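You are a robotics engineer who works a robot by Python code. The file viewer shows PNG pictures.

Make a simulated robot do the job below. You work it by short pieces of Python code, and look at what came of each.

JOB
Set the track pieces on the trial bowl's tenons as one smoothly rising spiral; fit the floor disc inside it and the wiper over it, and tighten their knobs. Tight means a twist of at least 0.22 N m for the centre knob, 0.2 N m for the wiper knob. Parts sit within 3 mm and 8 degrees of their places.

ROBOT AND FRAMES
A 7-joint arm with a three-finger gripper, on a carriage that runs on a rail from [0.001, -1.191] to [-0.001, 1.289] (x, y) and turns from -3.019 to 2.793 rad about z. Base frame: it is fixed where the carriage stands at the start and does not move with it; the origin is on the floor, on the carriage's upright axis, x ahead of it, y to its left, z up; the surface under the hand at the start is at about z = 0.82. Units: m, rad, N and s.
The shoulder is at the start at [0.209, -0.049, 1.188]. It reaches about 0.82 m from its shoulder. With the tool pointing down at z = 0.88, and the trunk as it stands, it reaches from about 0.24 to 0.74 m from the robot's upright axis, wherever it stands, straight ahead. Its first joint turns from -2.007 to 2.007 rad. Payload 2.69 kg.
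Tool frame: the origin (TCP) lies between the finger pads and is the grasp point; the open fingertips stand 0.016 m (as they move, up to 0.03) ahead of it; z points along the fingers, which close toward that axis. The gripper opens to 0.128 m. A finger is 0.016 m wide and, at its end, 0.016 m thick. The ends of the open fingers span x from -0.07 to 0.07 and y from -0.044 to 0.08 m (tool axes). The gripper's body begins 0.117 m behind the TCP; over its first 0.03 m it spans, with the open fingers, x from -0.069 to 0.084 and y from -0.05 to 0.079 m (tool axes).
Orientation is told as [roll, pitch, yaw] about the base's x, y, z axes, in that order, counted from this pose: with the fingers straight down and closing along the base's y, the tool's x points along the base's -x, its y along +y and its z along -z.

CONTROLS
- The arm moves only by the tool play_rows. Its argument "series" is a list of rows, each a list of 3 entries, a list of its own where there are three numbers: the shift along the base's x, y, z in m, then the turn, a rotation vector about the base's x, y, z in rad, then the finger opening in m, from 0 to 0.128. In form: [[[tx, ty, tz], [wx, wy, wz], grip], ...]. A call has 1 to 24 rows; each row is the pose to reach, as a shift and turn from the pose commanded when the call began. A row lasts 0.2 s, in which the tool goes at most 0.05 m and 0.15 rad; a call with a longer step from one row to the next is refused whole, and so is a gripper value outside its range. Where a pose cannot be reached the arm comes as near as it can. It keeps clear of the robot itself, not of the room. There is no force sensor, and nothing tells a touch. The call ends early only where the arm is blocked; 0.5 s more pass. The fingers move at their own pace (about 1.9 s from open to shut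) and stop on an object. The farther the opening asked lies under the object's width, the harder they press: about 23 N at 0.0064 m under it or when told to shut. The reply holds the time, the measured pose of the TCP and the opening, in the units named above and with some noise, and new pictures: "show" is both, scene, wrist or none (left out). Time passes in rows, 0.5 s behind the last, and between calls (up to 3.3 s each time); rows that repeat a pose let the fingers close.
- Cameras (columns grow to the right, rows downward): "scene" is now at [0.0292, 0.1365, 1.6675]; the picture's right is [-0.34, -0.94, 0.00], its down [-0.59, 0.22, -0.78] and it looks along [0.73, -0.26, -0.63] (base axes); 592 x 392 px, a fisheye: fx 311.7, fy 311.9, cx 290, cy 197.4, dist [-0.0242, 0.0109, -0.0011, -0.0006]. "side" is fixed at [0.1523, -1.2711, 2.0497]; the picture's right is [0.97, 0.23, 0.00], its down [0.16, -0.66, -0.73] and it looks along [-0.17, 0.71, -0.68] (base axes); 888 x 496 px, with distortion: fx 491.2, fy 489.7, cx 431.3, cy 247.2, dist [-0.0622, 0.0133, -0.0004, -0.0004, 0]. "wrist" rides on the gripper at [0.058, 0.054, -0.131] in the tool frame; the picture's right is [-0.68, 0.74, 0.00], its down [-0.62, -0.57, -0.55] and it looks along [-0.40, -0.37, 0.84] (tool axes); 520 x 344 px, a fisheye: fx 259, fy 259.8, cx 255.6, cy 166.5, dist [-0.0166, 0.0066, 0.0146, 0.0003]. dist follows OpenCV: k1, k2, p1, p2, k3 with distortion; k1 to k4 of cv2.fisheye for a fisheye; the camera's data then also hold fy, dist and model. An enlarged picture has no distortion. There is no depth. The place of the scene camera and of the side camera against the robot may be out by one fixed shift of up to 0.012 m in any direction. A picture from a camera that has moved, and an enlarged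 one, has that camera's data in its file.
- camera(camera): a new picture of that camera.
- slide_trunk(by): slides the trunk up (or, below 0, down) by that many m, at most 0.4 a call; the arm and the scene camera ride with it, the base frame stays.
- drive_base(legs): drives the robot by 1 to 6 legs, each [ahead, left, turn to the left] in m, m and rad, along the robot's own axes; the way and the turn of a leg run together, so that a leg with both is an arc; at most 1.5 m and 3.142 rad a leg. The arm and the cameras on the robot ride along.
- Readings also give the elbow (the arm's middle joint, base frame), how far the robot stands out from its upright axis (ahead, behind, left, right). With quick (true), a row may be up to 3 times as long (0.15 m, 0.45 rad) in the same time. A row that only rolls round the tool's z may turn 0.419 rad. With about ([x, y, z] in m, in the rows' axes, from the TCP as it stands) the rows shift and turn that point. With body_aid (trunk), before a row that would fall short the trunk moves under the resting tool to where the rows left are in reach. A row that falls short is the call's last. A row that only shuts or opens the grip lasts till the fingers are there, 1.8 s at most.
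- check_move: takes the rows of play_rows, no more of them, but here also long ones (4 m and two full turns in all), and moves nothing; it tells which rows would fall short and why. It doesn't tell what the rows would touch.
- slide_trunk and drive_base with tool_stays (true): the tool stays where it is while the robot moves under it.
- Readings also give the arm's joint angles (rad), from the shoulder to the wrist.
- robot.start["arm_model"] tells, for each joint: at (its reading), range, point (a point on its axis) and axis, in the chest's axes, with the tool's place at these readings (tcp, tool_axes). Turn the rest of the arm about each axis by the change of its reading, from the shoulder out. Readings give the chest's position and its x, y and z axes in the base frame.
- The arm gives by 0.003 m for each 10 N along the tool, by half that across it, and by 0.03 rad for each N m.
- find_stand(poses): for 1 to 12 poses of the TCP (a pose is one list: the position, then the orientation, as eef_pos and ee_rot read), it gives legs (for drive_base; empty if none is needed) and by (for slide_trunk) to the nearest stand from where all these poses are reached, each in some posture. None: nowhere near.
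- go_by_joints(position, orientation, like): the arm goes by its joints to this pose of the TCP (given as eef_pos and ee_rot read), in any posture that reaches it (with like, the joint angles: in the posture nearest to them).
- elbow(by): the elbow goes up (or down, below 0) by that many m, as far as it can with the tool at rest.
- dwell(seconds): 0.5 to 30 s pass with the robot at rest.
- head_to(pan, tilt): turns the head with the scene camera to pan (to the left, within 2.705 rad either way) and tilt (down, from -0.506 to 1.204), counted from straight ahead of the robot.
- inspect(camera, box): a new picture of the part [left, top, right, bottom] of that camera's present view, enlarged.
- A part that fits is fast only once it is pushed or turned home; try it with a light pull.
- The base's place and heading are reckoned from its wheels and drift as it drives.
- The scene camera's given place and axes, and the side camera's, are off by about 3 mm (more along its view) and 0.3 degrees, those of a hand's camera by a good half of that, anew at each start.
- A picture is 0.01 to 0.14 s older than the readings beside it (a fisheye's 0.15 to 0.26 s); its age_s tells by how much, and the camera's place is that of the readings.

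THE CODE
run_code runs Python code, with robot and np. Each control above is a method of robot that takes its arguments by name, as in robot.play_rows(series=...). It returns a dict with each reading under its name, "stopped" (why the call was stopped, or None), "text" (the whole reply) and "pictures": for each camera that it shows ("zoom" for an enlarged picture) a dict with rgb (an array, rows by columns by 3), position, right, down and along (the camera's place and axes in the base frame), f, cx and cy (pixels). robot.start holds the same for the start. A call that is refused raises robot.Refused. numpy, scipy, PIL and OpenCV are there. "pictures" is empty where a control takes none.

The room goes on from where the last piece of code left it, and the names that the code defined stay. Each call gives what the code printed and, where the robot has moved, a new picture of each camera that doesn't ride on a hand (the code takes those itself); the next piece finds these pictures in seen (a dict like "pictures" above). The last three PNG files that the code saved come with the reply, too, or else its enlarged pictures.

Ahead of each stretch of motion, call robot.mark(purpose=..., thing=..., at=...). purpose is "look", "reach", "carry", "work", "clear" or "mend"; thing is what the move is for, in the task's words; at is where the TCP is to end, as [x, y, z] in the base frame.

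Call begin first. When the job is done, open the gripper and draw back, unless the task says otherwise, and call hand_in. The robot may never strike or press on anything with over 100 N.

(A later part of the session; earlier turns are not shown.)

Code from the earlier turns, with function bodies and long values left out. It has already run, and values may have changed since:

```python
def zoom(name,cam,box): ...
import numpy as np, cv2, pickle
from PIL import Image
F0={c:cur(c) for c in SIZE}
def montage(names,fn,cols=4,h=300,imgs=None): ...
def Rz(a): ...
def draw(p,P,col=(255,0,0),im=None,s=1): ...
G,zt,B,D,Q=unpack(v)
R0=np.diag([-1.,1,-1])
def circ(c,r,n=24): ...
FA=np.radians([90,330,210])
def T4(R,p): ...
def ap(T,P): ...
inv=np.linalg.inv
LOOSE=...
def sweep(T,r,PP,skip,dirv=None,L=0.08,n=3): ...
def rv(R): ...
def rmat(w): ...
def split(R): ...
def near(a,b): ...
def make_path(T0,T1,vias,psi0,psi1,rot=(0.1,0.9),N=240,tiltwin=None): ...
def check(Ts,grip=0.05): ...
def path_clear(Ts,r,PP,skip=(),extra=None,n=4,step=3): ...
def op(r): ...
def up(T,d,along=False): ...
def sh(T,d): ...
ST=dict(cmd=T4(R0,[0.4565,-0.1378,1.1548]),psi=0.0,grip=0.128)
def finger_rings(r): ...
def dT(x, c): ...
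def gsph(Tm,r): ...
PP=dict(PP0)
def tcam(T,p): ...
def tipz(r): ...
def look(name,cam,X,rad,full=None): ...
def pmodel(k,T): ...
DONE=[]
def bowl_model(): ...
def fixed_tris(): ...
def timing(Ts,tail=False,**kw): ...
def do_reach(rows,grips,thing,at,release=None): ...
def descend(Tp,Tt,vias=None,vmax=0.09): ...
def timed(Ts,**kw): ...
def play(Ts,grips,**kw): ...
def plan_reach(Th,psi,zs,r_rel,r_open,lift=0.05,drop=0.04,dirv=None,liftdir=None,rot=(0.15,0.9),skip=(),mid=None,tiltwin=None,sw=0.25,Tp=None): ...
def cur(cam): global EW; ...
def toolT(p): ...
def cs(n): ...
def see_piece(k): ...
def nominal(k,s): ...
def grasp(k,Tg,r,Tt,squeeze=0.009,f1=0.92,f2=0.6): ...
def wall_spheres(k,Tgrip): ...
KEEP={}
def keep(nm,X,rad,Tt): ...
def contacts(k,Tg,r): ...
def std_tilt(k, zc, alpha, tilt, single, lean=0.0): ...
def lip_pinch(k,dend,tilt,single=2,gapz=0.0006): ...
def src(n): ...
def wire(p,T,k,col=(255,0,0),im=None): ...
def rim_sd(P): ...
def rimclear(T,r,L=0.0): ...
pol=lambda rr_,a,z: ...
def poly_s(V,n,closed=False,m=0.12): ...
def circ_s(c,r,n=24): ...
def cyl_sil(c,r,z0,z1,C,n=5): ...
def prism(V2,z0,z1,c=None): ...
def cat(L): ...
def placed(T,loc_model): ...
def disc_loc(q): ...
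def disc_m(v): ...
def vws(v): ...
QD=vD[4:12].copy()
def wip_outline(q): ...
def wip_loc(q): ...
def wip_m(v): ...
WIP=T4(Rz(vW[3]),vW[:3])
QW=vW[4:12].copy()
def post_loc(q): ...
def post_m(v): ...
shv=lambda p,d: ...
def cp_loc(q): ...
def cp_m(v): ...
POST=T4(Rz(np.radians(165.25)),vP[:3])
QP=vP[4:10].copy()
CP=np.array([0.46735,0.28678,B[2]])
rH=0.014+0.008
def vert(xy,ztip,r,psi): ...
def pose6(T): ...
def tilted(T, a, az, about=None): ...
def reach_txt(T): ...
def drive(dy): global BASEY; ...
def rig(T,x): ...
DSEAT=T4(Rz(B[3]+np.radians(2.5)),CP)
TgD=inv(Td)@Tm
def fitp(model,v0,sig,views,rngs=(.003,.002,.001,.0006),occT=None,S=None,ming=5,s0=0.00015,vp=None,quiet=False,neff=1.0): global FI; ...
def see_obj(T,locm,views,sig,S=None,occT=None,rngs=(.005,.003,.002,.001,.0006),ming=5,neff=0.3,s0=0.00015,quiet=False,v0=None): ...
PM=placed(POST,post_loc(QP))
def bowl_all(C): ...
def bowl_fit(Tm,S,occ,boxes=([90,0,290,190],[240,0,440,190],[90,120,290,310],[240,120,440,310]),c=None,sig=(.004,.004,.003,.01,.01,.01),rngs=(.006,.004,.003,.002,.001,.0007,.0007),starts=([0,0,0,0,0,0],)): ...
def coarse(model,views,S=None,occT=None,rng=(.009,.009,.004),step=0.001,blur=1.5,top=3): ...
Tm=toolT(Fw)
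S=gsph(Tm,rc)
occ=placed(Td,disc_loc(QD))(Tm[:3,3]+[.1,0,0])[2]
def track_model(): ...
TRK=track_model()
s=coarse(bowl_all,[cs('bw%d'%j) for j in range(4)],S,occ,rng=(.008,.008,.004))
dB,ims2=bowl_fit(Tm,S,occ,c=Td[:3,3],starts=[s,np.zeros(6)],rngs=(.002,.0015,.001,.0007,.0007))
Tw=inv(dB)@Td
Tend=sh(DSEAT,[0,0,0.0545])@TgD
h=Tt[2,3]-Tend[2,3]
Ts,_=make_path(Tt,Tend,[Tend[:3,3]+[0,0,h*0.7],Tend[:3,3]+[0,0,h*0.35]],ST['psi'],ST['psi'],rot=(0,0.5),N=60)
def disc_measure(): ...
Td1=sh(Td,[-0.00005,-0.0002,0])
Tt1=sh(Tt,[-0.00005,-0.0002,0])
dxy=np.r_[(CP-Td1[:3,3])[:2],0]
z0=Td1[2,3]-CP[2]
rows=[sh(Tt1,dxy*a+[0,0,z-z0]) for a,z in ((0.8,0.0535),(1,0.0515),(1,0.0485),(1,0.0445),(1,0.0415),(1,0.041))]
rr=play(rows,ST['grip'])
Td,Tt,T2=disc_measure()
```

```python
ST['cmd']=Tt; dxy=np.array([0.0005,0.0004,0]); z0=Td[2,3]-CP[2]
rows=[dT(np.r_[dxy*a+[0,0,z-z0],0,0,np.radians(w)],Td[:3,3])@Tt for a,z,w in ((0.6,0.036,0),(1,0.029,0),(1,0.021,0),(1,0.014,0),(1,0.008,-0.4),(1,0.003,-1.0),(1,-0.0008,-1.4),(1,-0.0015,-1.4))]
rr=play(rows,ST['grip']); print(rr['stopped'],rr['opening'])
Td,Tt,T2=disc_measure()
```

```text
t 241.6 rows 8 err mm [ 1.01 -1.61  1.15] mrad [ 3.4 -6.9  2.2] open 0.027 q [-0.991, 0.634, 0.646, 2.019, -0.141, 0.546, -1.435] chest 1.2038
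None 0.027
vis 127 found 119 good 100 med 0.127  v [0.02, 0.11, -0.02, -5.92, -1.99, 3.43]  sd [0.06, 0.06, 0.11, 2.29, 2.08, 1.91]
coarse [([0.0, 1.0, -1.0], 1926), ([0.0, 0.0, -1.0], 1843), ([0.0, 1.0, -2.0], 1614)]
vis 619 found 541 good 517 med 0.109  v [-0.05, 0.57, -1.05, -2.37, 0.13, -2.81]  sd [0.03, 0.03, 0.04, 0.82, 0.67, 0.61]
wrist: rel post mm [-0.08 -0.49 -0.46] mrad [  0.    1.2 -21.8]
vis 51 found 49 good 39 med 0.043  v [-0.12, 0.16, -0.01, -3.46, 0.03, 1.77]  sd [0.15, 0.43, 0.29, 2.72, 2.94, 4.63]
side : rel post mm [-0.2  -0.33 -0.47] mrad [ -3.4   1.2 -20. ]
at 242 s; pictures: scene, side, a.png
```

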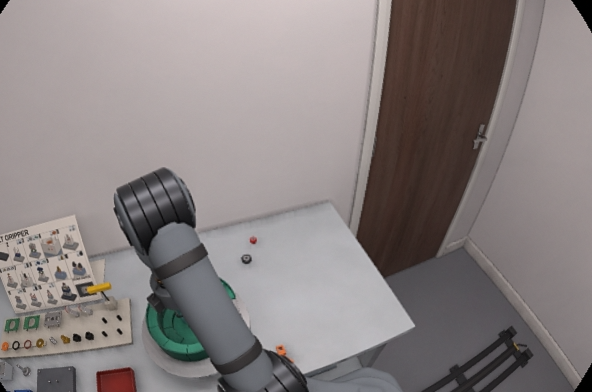

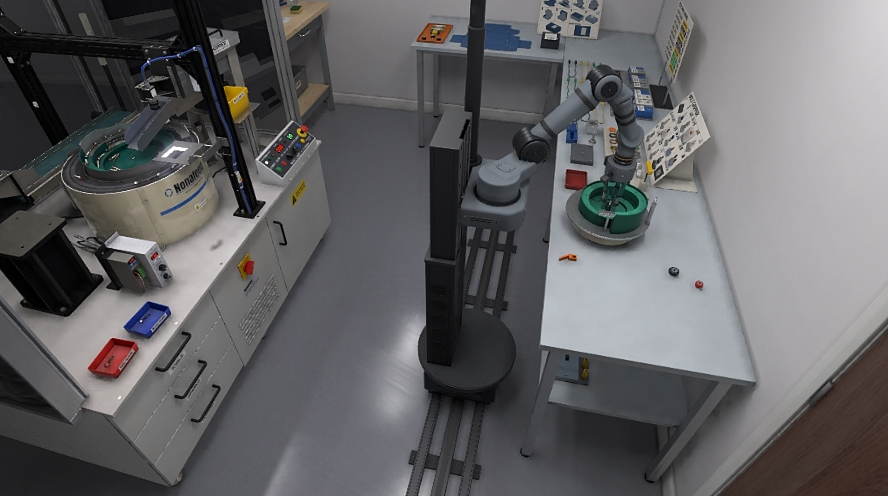

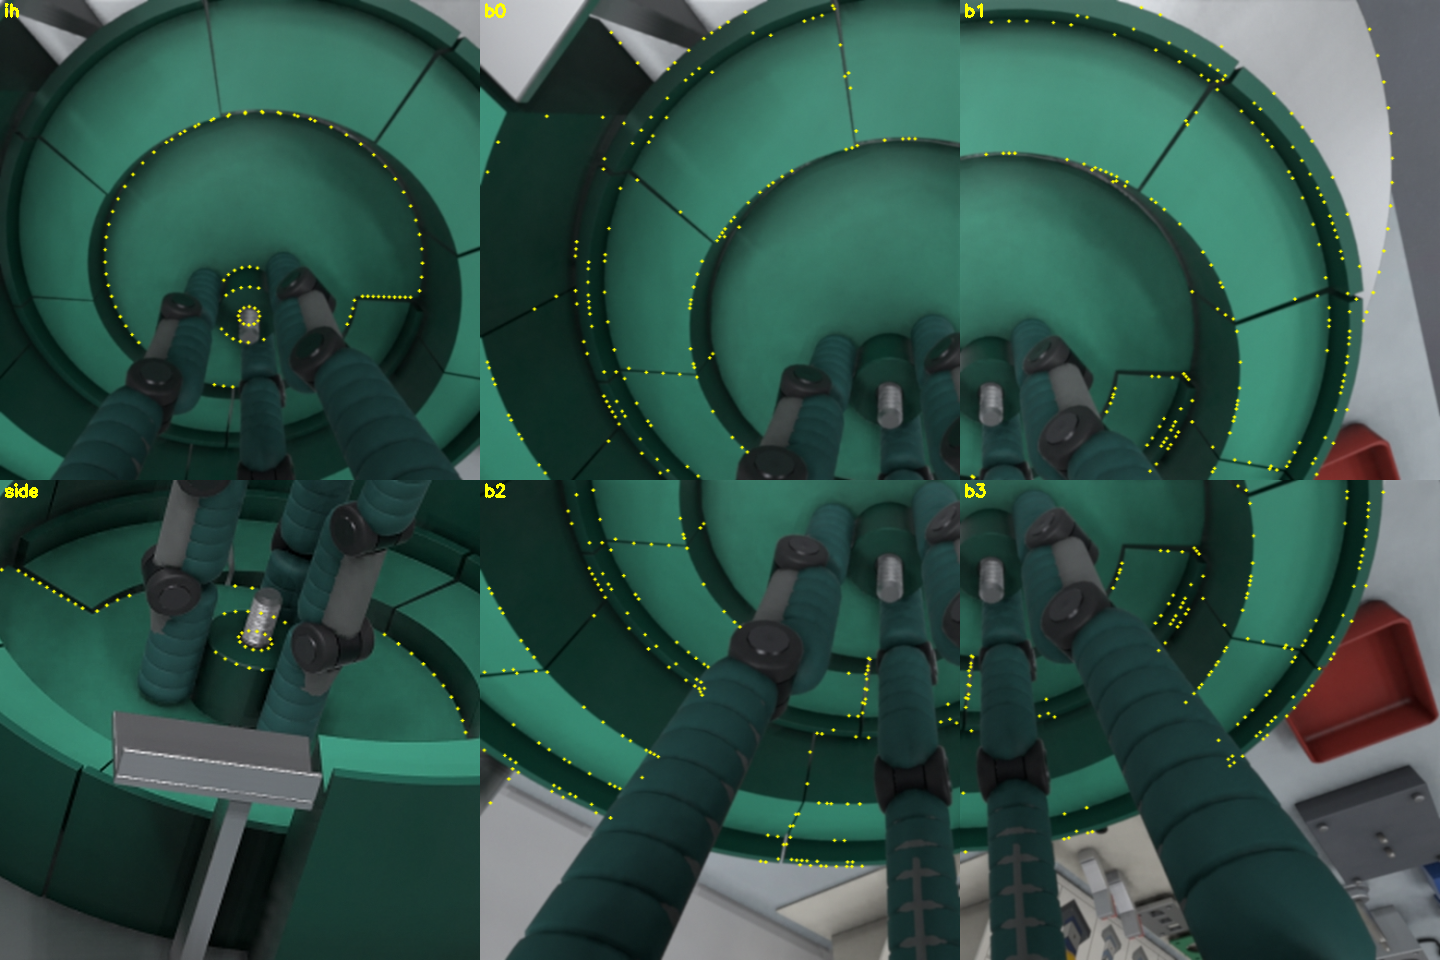

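```python
DPOSE=Td.copy(); ST['cmd']=sh(Tt,[0,0,-0.0008])
LOOSE['disc']=(CP.copy(),0.052,0.012); LOOSE['hub']=(CP.copy(),0.014,0.034)
rW=(2*QW[0]+0.016)/np.sqrt(3); xp=-QW[1]-0.008+1.5*rW+0.0004
TgW=T4(Rz(np.pi+np.radians(30))@R0,[xp-rW/2,0,0.002+tipz(rW)])
print(rW,op(rW),xp,(ap(TgW,np.array([[rW*np.cos(a),rW*np.sin(a),tipz(rW)] for a in FA]))*1000).round(1))
Tp=WIP@TgW; pa=near(split(Tp[:3,:3])[1],0.5); print(np.degrees(pa),Tp[:3,3])
wl={n:LOOSE.pop(n) for n in ('wip','wip2')}
rows,grips,good=plan_reach(up(Tp,0.032),pa,1.015,rH+0.005,rH+0.005,lift=0.05,drop=0.04,Tp=Tp); print(good)
WSEAT=POST.copy(); print('place',sweep(WSEAT@TgW,rW+0.005,PP,()))
```

```text
0.020680124151854905 0.02536024830370981 0.013462776870418967 [[ 13.5 -17.9   2. ]
 [ 13.5  17.9   2. ]
 [-17.6   0.    2. ]]
30.70485713615768 [0.3541 0.076  0.8501]
clear [(-3.1, 'chute', 0.58), (4.3, 'hub', 0.03), (7.0, 'disc', 0.0), (13.8, 'cpost', 0.08)] 
 mid [(-3.7, 'chute', 0.49), (32.1, 'p15', 0.2), (33.3, 'table', 1.0)]
15 every row is in reach
False
place [(6.4, 'wpost'), (11.5, 'p13'), (14.1, 'p14')]
at 242 s; pictures: scene, side
```

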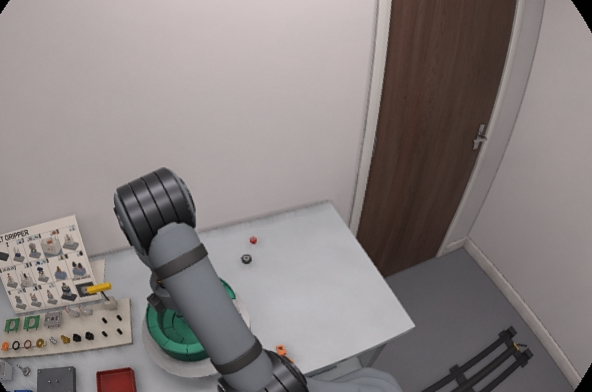

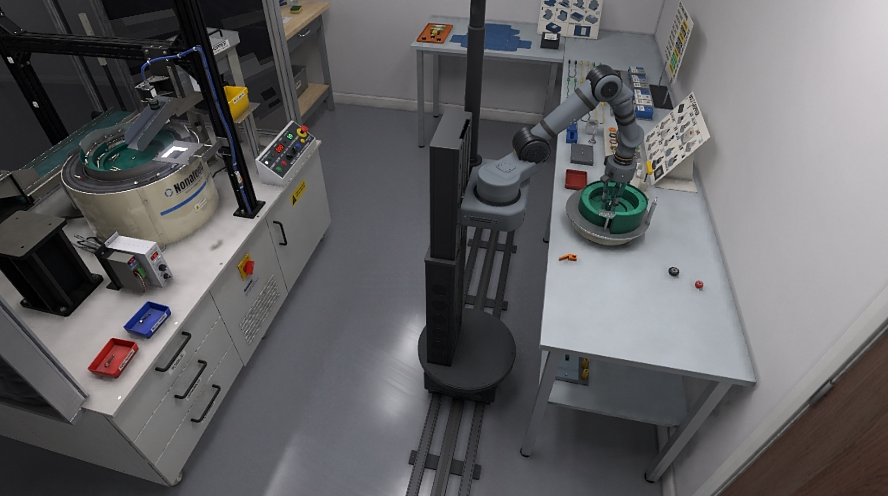

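```python
rows,grips,good=plan_reach(up(Tp,0.032),pa,1.02,rH+0.005,rH+0.005,lift=0.05,drop=0.04,Tp=Tp,mid=[np.array([0.40,0.21,1.052]),np.array([0.365,0.12,1.035])]); print(good)
if good:
    rr=do_reach(rows,grips,'wiper',Tp[:3,3],release='floor disc'); print(rr['stopped'])
    Fw=cur('wrist'); Tm=toolT(Fw); rc=rr['opening']/2+0.008; S=gsph(Tm,rc)
    look('ih','wrist',ap(WIP,[0.018,0.003,0.008]),0.045,Fw)
    s=coarse(placed(WIP,wip_loc(QW)),[cs('ih')],S,None,rng=(.006,.006,0))
    Tw,ims=see_obj(WIP,wip_loc(QW),[cs('ih')],[.004,.004,.002,.008,.008,.02],S=S,rngs=(.0015,.001,.0006,.0005),v0=s)
    Tt=WIP@inv(Tw)@Tm; print('true-cmd',((Tt[:3,3]-ST['cmd'][:3,3])*1000).round(2),(rv(Tt[:3,:3]@ST['cmd'][:3,:3].T)*1000).round(1))
    look('g','side',ap(WIP,[0.01,0,0.03]),0.04,F0['side'])
    montage(['ih','g'],'a.png',cols=2,h=560,imgs=ims+[np.asarray(draw(cs('g'),ap(Tt,finger_rings(rc))))])
```

```text
clear [(4.4, 'hub', 0.02), (7.9, 'disc', 0.0), (14.3, 'cpost', 0.06), (19.9, 'plate', 0.0)] 
 mid [(26.0, 'chute', 0.48), (33.3, 'table', 1.0), (47.5, 'cpost', 0.0)]
16 every row is in reach
True
t 242.7 rows 1 err mm [ 0.96 -1.44  0.51] mrad [ 3.7 -3.5 -5.6] open 0.0379 q [-0.988, 0.632, 0.648, 2.018, -0.138, 0.548, -1.436] chest 1.2037
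t 246.4 rows 16 err mm [1.37 2.16 1.27] mrad [-4.6  2.6 -4.4] open 0.0379 q [-1.147, 1.559, 0.656, 2.436, -0.159, 0.058, -0.813] chest 1.1877
None
coarse [([0.0, 0.0, 0.0], 410), ([-1.0, 0.0, 0.0], 406), ([-1.0, -1.0, 0.0], 294)]
vis 140 found 136 good 130 med 0.075  v [-0.24, -0.11, -0.77, 5.51, -0.73, -0.09]  sd [0.12, 0.07, 0.28, 5.02, 5.28, 2.4]
true-cmd [0.29 0.45 0.77] [-5.5  0.7  0.1]
at 246 s; pictures: scene, side, a.png
```

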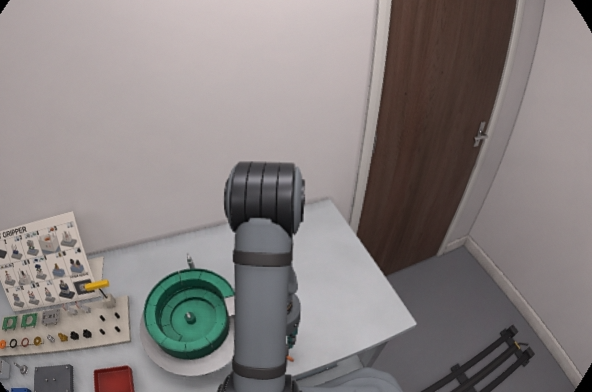

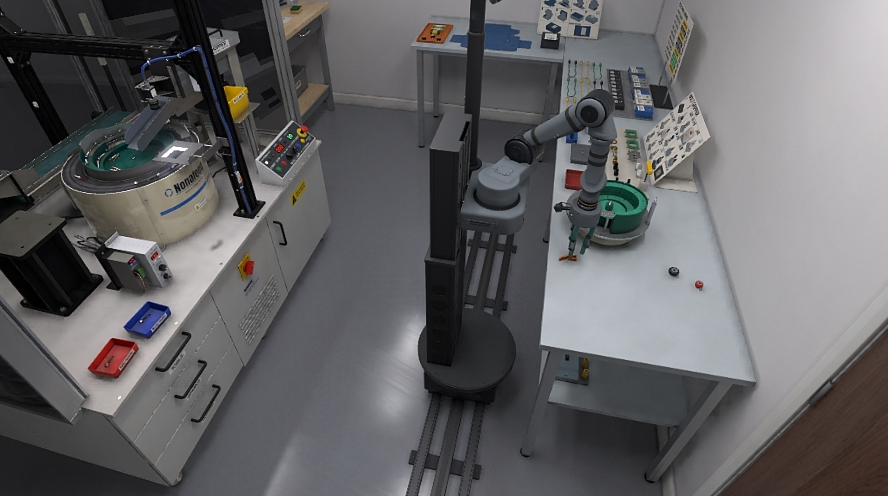

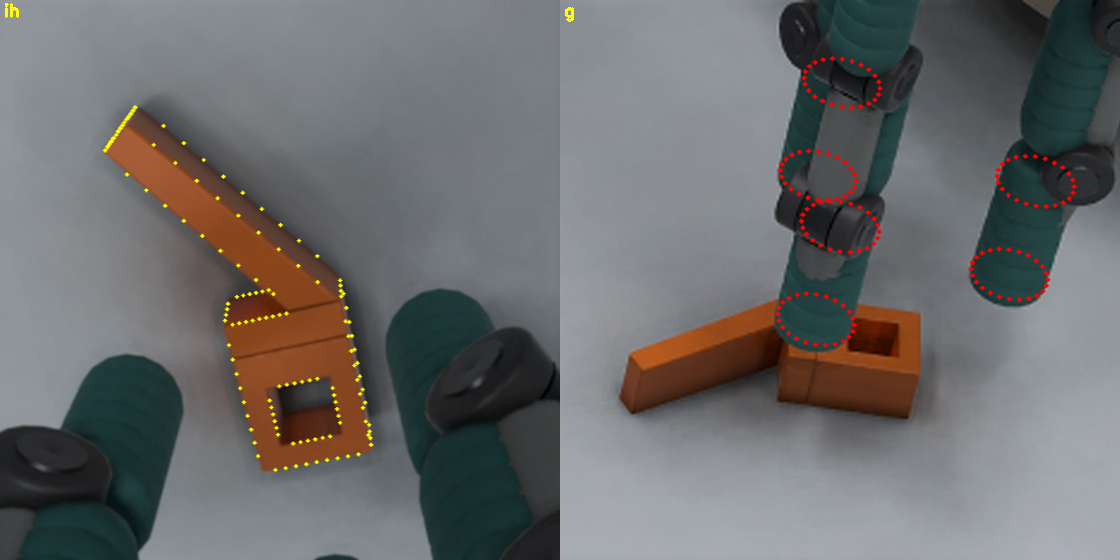

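```python
d=np.array([0,0,1.]); h=Tt[2,3]-Tp[2,3]
Ts,rows=descend(Tp,Tt,[Tp[:3,3]+d*h*0.9,Tp[:3,3]+d*h*0.6,Tp[:3,3]+d*h*0.3],vmax=0.07); t=check(rows); print(len(rows),t)
def wip_inhand(Tg,sig=(.001,.001,.001,.015,.015,.03),occT=None):
    Fw=cur('wrist'); Tm=toolT(Fw); S=gsph(Tm,ST['r']['opening']/2+0.008); T0=Tm@inv(Tg)
    look('ih','wrist',ap(T0,[0.018,0.003,0.008]),0.045,Fw)
    Tw,ims=see_obj(T0,wip_loc(QW),[cs('ih')],sig,S=S,rngs=(.0015,.001,.0006,.0005),occT=occT); return Tw,Tm,S,Fw,ims
if t.startswith('every'):
    robot.mark(purpose='reach',thing='wiper',at=Tp[:3,3].tolist())
    rr=play(rows+[rows[-1]],[ST['grip']]*len(rows)+[op(rW)-0.009]); print(rr['stopped'],rr['opening'],op(rW))
    Tw,Tm,S,Fw,ims=wip_inhand(TgW); TgW1=inv(Tw)@Tm; print(((TgW1[:3,3]-TgW[:3,3])*1000).round(2),(rv(TgW1[:3,:3]@TgW[:3,:3].T)*1000).round(1))
    Image.fromarray(ims[0]).save('a.png')
    Tend=sh(WSEAT,[0,0,0.0335])@TgW1; p0=ST['cmd'][:3,3]; p1=Tend[:3,3]; pb=near(split(Tend[:3,:3])[1],ST['psi'])
    Ts,_=make_path(ST['cmd'],Tend,[p0+[0,0,0.04],p0+[0.01,0,0.13],np.array([0.47,0.11,1.06]),np.array([0.57,0.2,p1[2]+0.03]),p1+[0,0,0.02]],ST['psi'],pb,rot=(0.15,0.85))
    Pw=wip_loc(QW)(None)[0][::3]; exW=np.c_[ap(inv(TgW1),Pw),np.zeros(len(Pw)),np.full(len(Pw),5)]
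    print(path_clear(Ts[3:],rW,PP,(),exW,n=4,step=2),'\n',path_clear(Ts[40:-30],rW,PP,(),exW,n=4,step=2))
    rows,u=timed(Ts,tail=True,v_end=0.05,zone=0.01,v_start=0.1,vmax=0.24); print(len(rows),check(rows))
```

```text
4 every row is in reach
t 248.2 rows 5 err mm [ 0.74 -0.61 -1.43] mrad [ 0.7 -2.4 -2.4] open 0.0256 q [-1.23, 1.656, 0.798, 2.356, -0.127, -0.012, -0.824] chest 1.1877
None 0.0256 0.02536024830370981
vis 94 found 93 good 88 med 0.082  v [-0.49, 0.42, 0.52, 9.23, 0.76, 25.67]  sd [0.18, 0.14, 0.29, 9.49, 7.28, 3.56]
[-0.46  0.09 -0.52] [  9.2   0.6 -25.7]
[(6.1, 'table', 0.0), (8.5, 'wpost', 1.0), (29.5, 'chute', 0.45), (37.4, 'p15', 0.53)] 
 [(29.4, 'chute', 0.4), (37.4, 'p15', 0.53), (42.8, 'wpost', 1.0), (57.4, 'p14', 0.73)]
14 every row is in reach
at 248 s; pictures: scene, side, a.png
```

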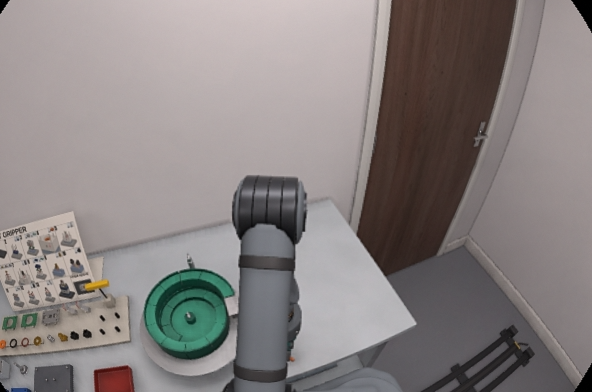

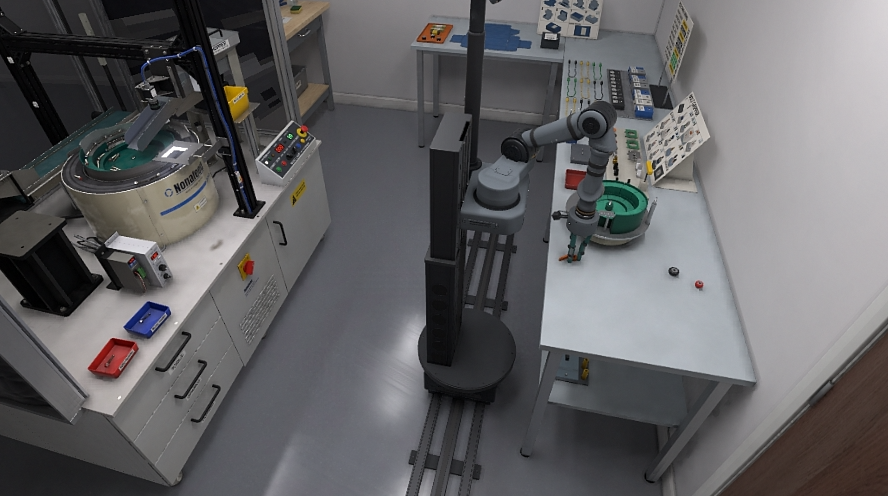

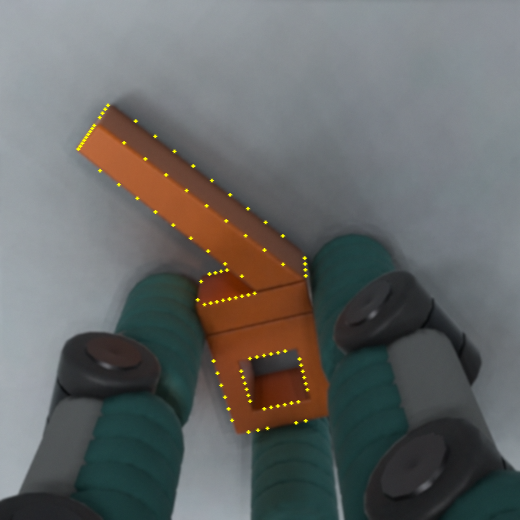

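```python
robot.mark(purpose='carry',thing='wiper',at=(WSEAT@TgW1)[:3,3].tolist())
rr=play(rows,ST['grip']); print(rr['stopped'],rr['opening'])
def wip_measure():
    global TgW1
    Tw,Tm,S,Fw,ims=wip_inhand(TgW1,sig=(.0005,.0005,.0005,.01,.01,.015),occT=PM(np.array([0,0,2.]))[2]); TgW1=inv(Tw)@Tm
    occ=placed(Tw,wip_loc(QW))(np.zeros(3))[2]
    for j,bxx in enumerate(([90,0,290,190],[240,0,440,190],[90,120,290,310],[240,120,440,310])): zoom('bw%d'%j,'wrist',bxx)['cam']='wrist'
    s=coarse(bowl_all,[cs('bw%d'%j) for j in range(4)],S,occ,rng=(.005,.005,.004))
    dB,ims2=bowl_fit(Tm,S,occ,c=Tw[:3,3],starts=[s],rngs=(.002,.0015,.001,.0007,.0007))
    Tw=inv(dB)@Tw; Tt=inv(dB)@Tm; rel=lambda T:'%s mrad %s'%(((T[:3,3]-WSEAT[:3,3])*1000).round(2),(rv(T[:3,:3]@WSEAT[:3,:3].T)*1000).round(1)); print('wrist: rel seat mm',rel(Tw))
    look('s','side',ap(Tw,[0.01,0,0.0]),0.035,F0['side']); St=gsph(Tt,ST['r']['opening']/2+0.008)
    T2,ims3=see_obj(Tw,wip_loc(QW),[cs('s')],[.001,.001,.0005,.006,.006,.01],S=St,occT=PM(np.array([0,0,2.]))[2],rngs=(.0015,.001,.0006,.0005),neff=0.2); print('side : rel seat mm',rel(T2))
    look('pw','wrist',ap(dB,WSEAT[:3,3]+[0,0,0.015]),0.025,Fw)
    T3,ims4=see_obj(POST,post_loc(QP),[tcam(inv(dB),cs('pw'))],[.001,.001,.0003,.001,.001,.005],S=St,occT=placed(Tw,wip_loc(QW))(np.zeros(3))[2],rngs=(.001,.0007,.0005,.0004),neff=0.3); print('post in wrist view',rel(T3))
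    montage(['ih','b0','b1','side','post','b3'],'a.png',cols=3,h=480,imgs=[ims[0],ims2[0],ims2[1],ims3[0],ims4[0],ims2[3]])
    return Tw,Tt,T2,T3
Tw,Tt,T2,T3=wip_measure()
```

```text
t 251.4 rows 14 err mm [ 0.68 -2.09 -1.48] mrad [-1.9 -2.9 -3. ] open 0.0256 q [-0.826, 0.599, 0.735, 1.199, -0.422, 1.435, -0.419] chest 1.1887
None 0.0256
vis 95 found 94 good 90 med 0.061  v [-0.06, 0.0, -0.01, 1.62, -6.74, 9.56]  sd [0.14, 0.12, 0.23, 7.04, 6.56, 3.14]
coarse [([-1.0, 0.0, 3.0], 1676), ([0.0, 0.0, 1.0], 1673), ([0.0, 0.0, 2.0], 1641)]
vis 558 found 502 good 421 med 0.173  v [-0.32, 0.32, 2.32, -3.53, 6.19, -2.95]  sd [0.09, 0.12, 0.15, 1.28, 1.06, 0.54]
wrist: rel seat mm [ 0.27 -0.31 31.17] mrad [  5.1 -13.   12.5]
vis 89 found 89 good 84 med 0.086  v [0.1, 0.37, 0.08, -2.09, 8.24, -15.86]  sd [0.21, 0.59, 0.39, 5.08, 3.76, 6.19]
side : rel seat mm [ 0.37  0.06 31.25] mrad [ 3.  -4.7 -3.4]
vis 6 found 6 good 6 med 0.023  v [0.09, 0.21, 0.0, 0.02, -0.01, -0.0]  sd [0.93, 0.39, 0.3, 1.0, 1.0, 5.0]
post in wrist view [0.09 0.21 0.  ] mrad [ 0. -0. -0.]
at 251 s; pictures: scene, side, a.png
```

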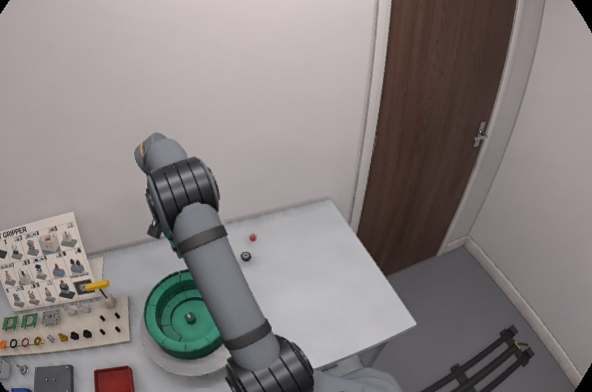

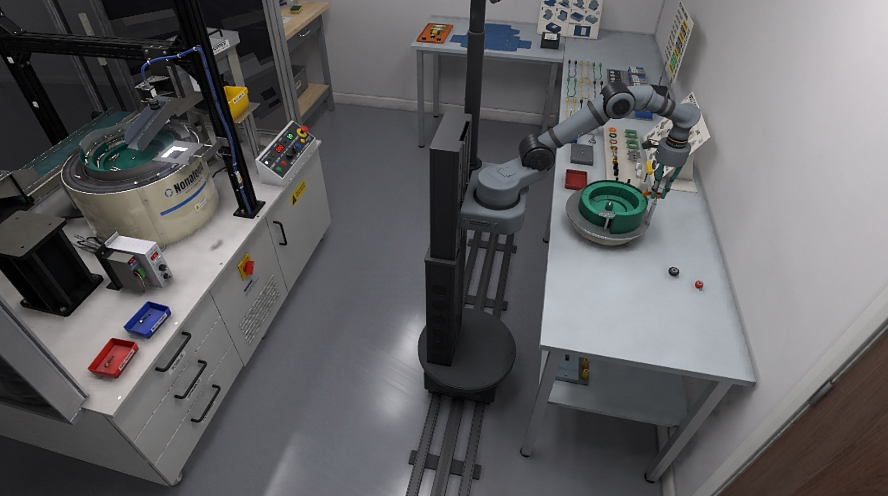

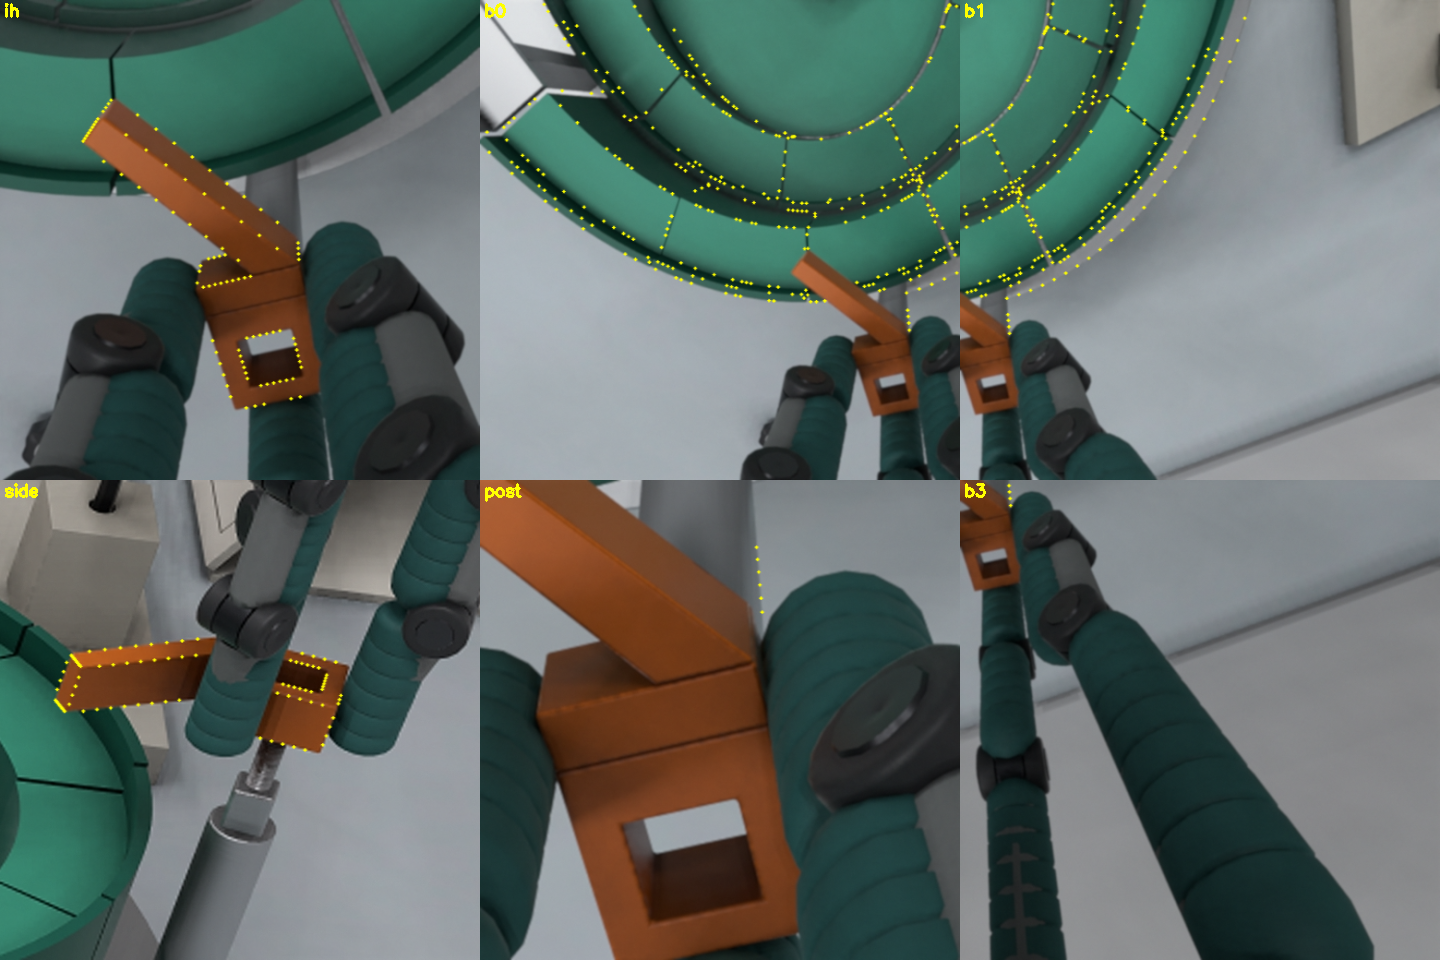

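```python
Test=T4(rmat(np.array([0.004,-0.008,0.005]))@WSEAT[:3,:3],WSEAT[:3,3]+[0.00032,-0.0002,0.0312])
Tg_=inv(Test)@Tt; ST['cmd']=Tt
rows=[T4(rmat(np.array([0.004,-0.008,0.005])*a)@WSEAT[:3,:3],WSEAT[:3,3]+[0.00032*a,-0.0002*a,z])@Tg_ for a,z in ((0.5,0.028),(0,0.022),(0,0.016),(0,0.0125),(0,0.0098),(0,0.0082),(0,0.008))]
rr=play(rows,ST['grip']); print(rr['stopped'],rr['opening'])
Tw,Tt,T2,T3=wip_measure()
```

```text
t 253.0 rows 7 err mm [ 0.67 -1.49  1.23] mrad [-5.9  1.4 -6.9] open 0.0256 q [-0.84, 0.613, 0.775, 1.22, -0.403, 1.368, -0.384] chest 1.1886
None 0.0256
vis 92 found 90 good 85 med 0.074  v [0.05, 0.01, -0.0, 2.94, -5.23, 0.91]  sd [0.14, 0.12, 0.25, 7.08, 6.64, 3.19]
coarse [([-1.0, -1.0, -1.0], 1740), ([-1.0, -1.0, -2.0], 1722), ([0.0, -1.0, -3.0], 1699)]
vis 560 found 506 good 438 med 0.165  v [-0.76, -0.4, -1.29, 2.47, 1.59, 3.58]  sd [0.07, 0.07, 0.16, 1.11, 1.05, 0.62]
wrist: rel seat mm [0.75 0.31 9.27] mrad [  1.6 -11.8   4.8]
vis 84 found 84 good 73 med 0.089  v [-0.23, -0.13, -0.15, -2.3, 9.86, -15.95]  sd [0.21, 0.58, 0.39, 5.22, 3.92, 6.43]
side : rel seat mm [0.52 0.17 9.11] mrad [ -0.8  -1.9 -11.1]
vis 32 found 30 good 29 med 0.082  v [0.06, 0.04, -0.01, 0.11, -0.03, 0.0]  sd [0.18, 0.12, 0.29, 0.97, 0.99, 5.0]
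post in wrist view [ 0.06  0.04 -0.01] mrad [ 0.1 -0.   0. ]
at 253 s; pictures: scene, side, a.png
```

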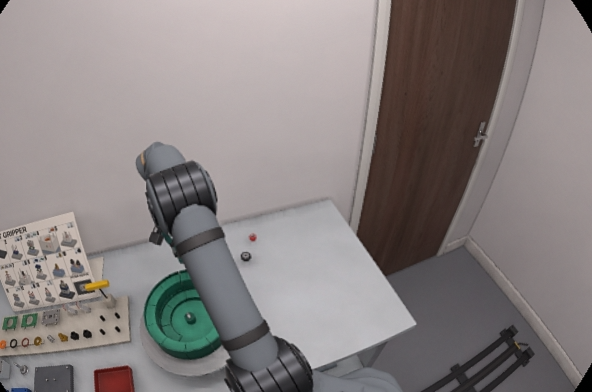

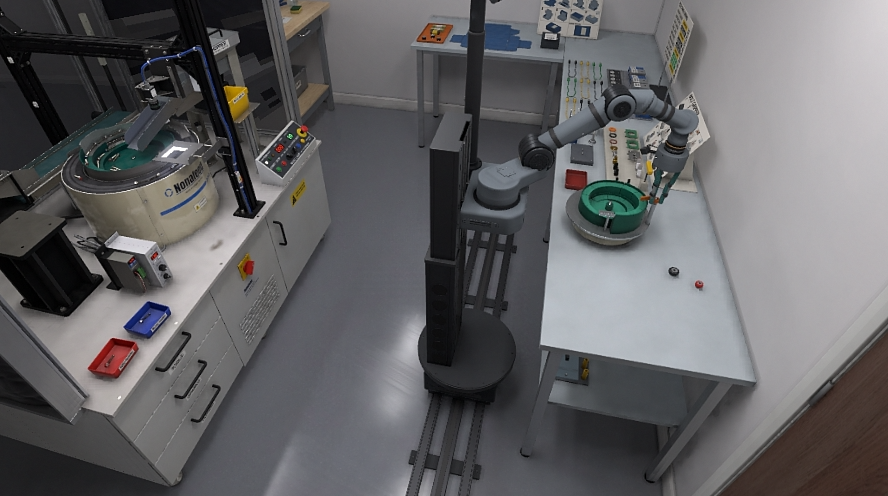

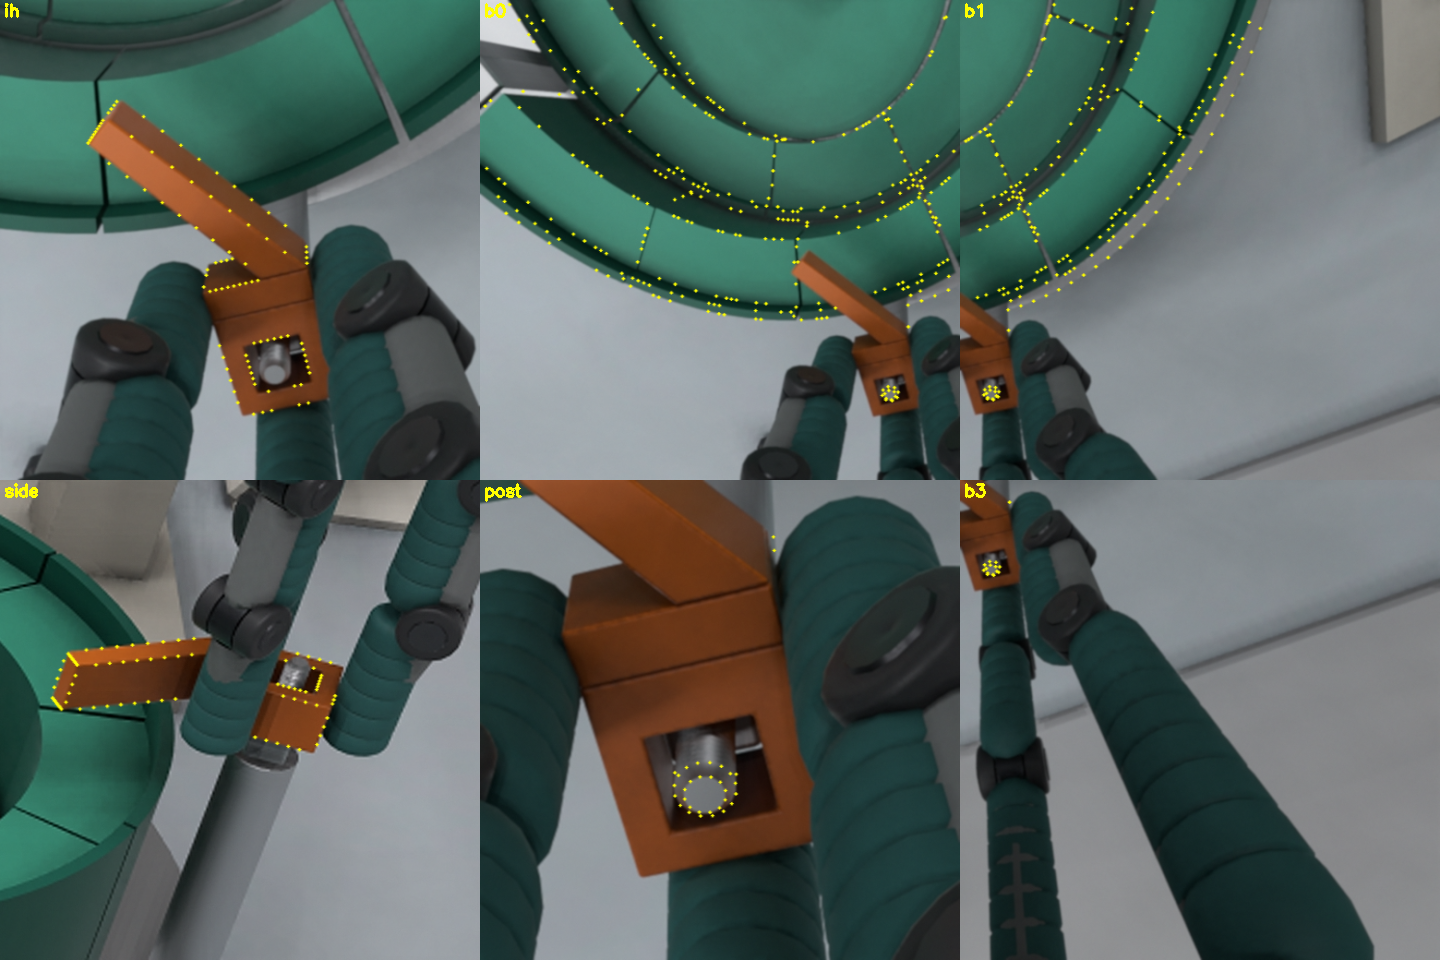

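```python
ST['cmd']=Tt; dxy=np.array([-0.0006,-0.0002,0]); z0=0.0092
rows=[sh(Tt,dxy*a+[0,0,z-z0]) for a,z in ((0.8,0.007),(1,0.0035),(1,0.0003),(1,-0.0012),(1,-0.0014))]
rr=play(rows,ST['grip']); print(rr['stopped'],rr['opening'])
Tw,Tt,T2,T3=wip_measure()
```

```text
t 254.0 rows 5 err mm [-0.02 -1.26  1.64] mrad [-2.3 -1.9 -2.3] open 0.0256 q [-0.852, 0.628, 0.785, 1.239, -0.387, 1.326, -0.37] chest 1.1887
None 0.0256
vis 89 found 88 good 82 med 0.081  v [0.07, 0.07, 0.06, 3.43, -3.43, 1.0]  sd [0.14, 0.12, 0.26, 7.1, 6.72, 3.22]
coarse [([0.0, 0.0, 0.0], 1754), ([0.0, 0.0, -1.0], 1744), ([0.0, -1.0, -1.0], 1722)]
vis 582 found 522 good 451 med 0.157  v [0.34, -0.2, -1.3, 7.35, 3.14, 5.09]  sd [0.06, 0.07, 0.16, 1.12, 1.14, 0.67]
wrist: rel seat mm [-0.12  0.39  0.02] mrad [ -2.4 -18.3   0.8]
vis 84 found 84 good 67 med 0.098  v [0.06, -0.18, -0.14, -1.57, 10.12, -18.38]  sd [0.21, 0.58, 0.4, 5.28, 4.03, 6.54]
side : rel seat mm [-0.06  0.2  -0.12] mrad [ -4.1  -8.2 -17.5]
vis 36 found 32 good 31 med 0.045  v [0.01, 0.02, -0.01, -0.01, 0.02, 0.0]  sd [0.19, 0.12, 0.29, 1.0, 1.0, 5.0]
post in wrist view [ 0.01  0.02 -0.01] mrad [-0.  0.  0.]
at 254 s; pictures: scene, side, a.png
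```

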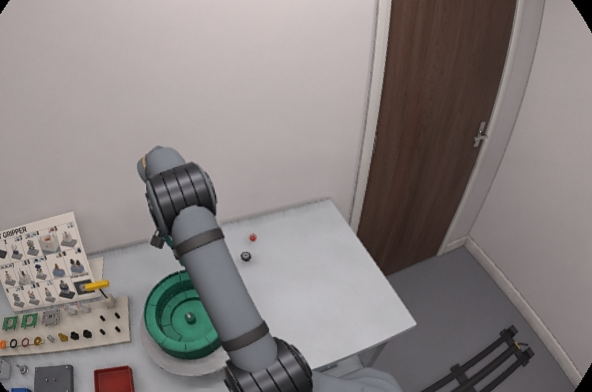

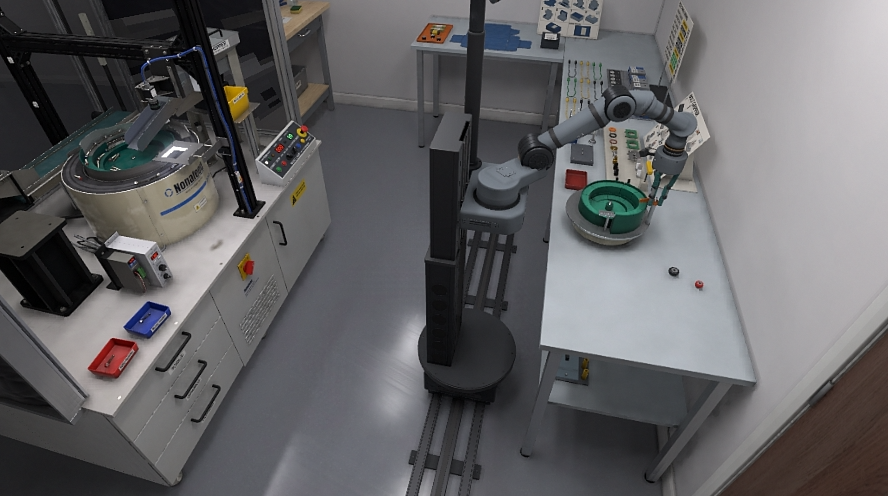

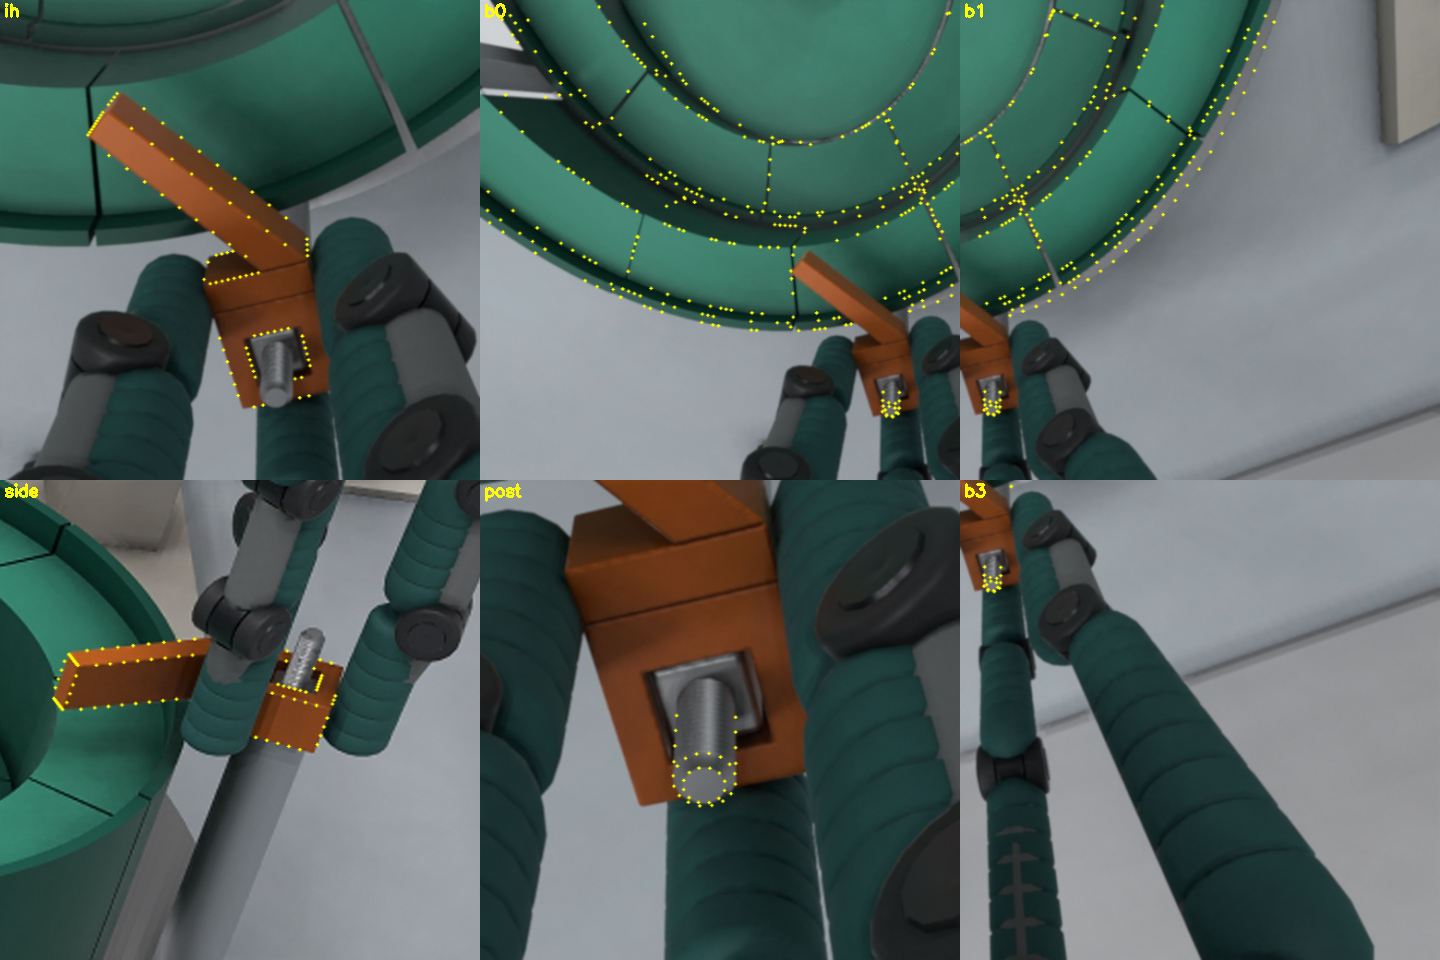

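```python
WPOSE=Tw.copy(); ST['cmd']=sh(Tt,[0,0,-0.0008])
def lobes(Rm,A,n=64,ph=0):
    a=np.linspace(0,2*np.pi,n,endpoint=False)+ph; r=Rm+A*np.cos(8*a); dr=-8*A*np.sin(8*a)
    T=np.c_[dr*np.cos(a)-r*np.sin(a),dr*np.sin(a)+r*np.cos(a),0*a]; return np.c_[r*np.cos(a),r*np.sin(a),0*a],T/np.linalg.norm(T,axis=1)[:,None]
def knob_loc(q):
    Rm,A,z0,z1,h,rcol,ri,rh=q; O,T=lobes(Rm,A); Z=np.array([0,0,1.]); tr=np.vstack([prism(O[::2]*0.985,z0,z1-0.0002),prism(circ([0,0,0],rcol*0.98,16),0,z0),prism(circ([0,0,0],ri*0.98,12),z1,h-0.0002)])
    def m(C):
        Cd=C[:2]-O[:,:2]; far=(Cd[:,0]*T[:,1]-Cd[:,1]*T[:,0])<0; far&=(O[:,:2]@C[:2])<0
        P,Tg=cat([(O+Z*z1,T),(O+Z*z0,T),circ_s([0,0,h],ri,32),circ_s([0,0,h],rh,16),circ_s([0,0,0],rcol,24)])
        return P,Tg,tr
    return m
def knob_m(v): return placed(T4(Rz(v[3]),v[:3]),knob_loc(v[4:12]))
KN={}; out=[]
for nm,xy,q0 in (('kb',[0.7037,0.0768],[0.0172,0.0008,0.005,0.0185,0.02,0.012,0.011,0.0045]),('kr',[0.7828,0.0312],[0.0132,0.0006,0.005,0.0195,0.02,0.011,0.008,0.0035])):
    best=None; vf=lambda v:[cs(nm+'_s'),shv(KEEP[nm+'_a'],v[12:15]),shv(KEEP[nm+'_b'],v[15:18])]
    for yaw in np.radians([0,11,22,33]):
        v,ims=fitp(knob_m,[*xy,zt,yaw,*q0]+[0]*6,[.002,.002,0,.1,.001,.0002,.002,.001,.001,.002,.001,.0005]+[.002,.002,.001]*2,vf,rngs=(.003,.002,.0015,.001,.0007,.0005),quiet=True,neff=0.5,S=[None,None,None])
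        if best is None or FI['good']>best[0]: best=(FI['good'],v,ims,FI['n'])
    print(nm,best[0],best[3],(best[1]*1000).round(2).tolist(),np.degrees(best[1][3])); KN[nm]=best[1]; out+=best[2]
montage(['kb_s','kb_a','kb_b','kr_s','kr_a','kr_b'],'a.png',cols=3,h=500,imgs=out)
```

```text
kb 370 444 [703.78, 76.7, 820.99, 331.15, 17.1, 0.8, 4.92, 19.26, 20.81, 13.59, 11.09, 4.75, -0.24, 0.04, 0.33, 1.37, 0.16, -1.21] 18.97331812508873
kr 361 451 [782.47, 30.75, 820.99, 258.11, 12.28, 0.57, 2.67, 19.32, 20.73, 10.44, 7.91, 3.72, 0.48, -0.57, -0.74, 1.26, 1.28, -0.16] 14.788711889068908
at 254 s; pictures: a.png
```

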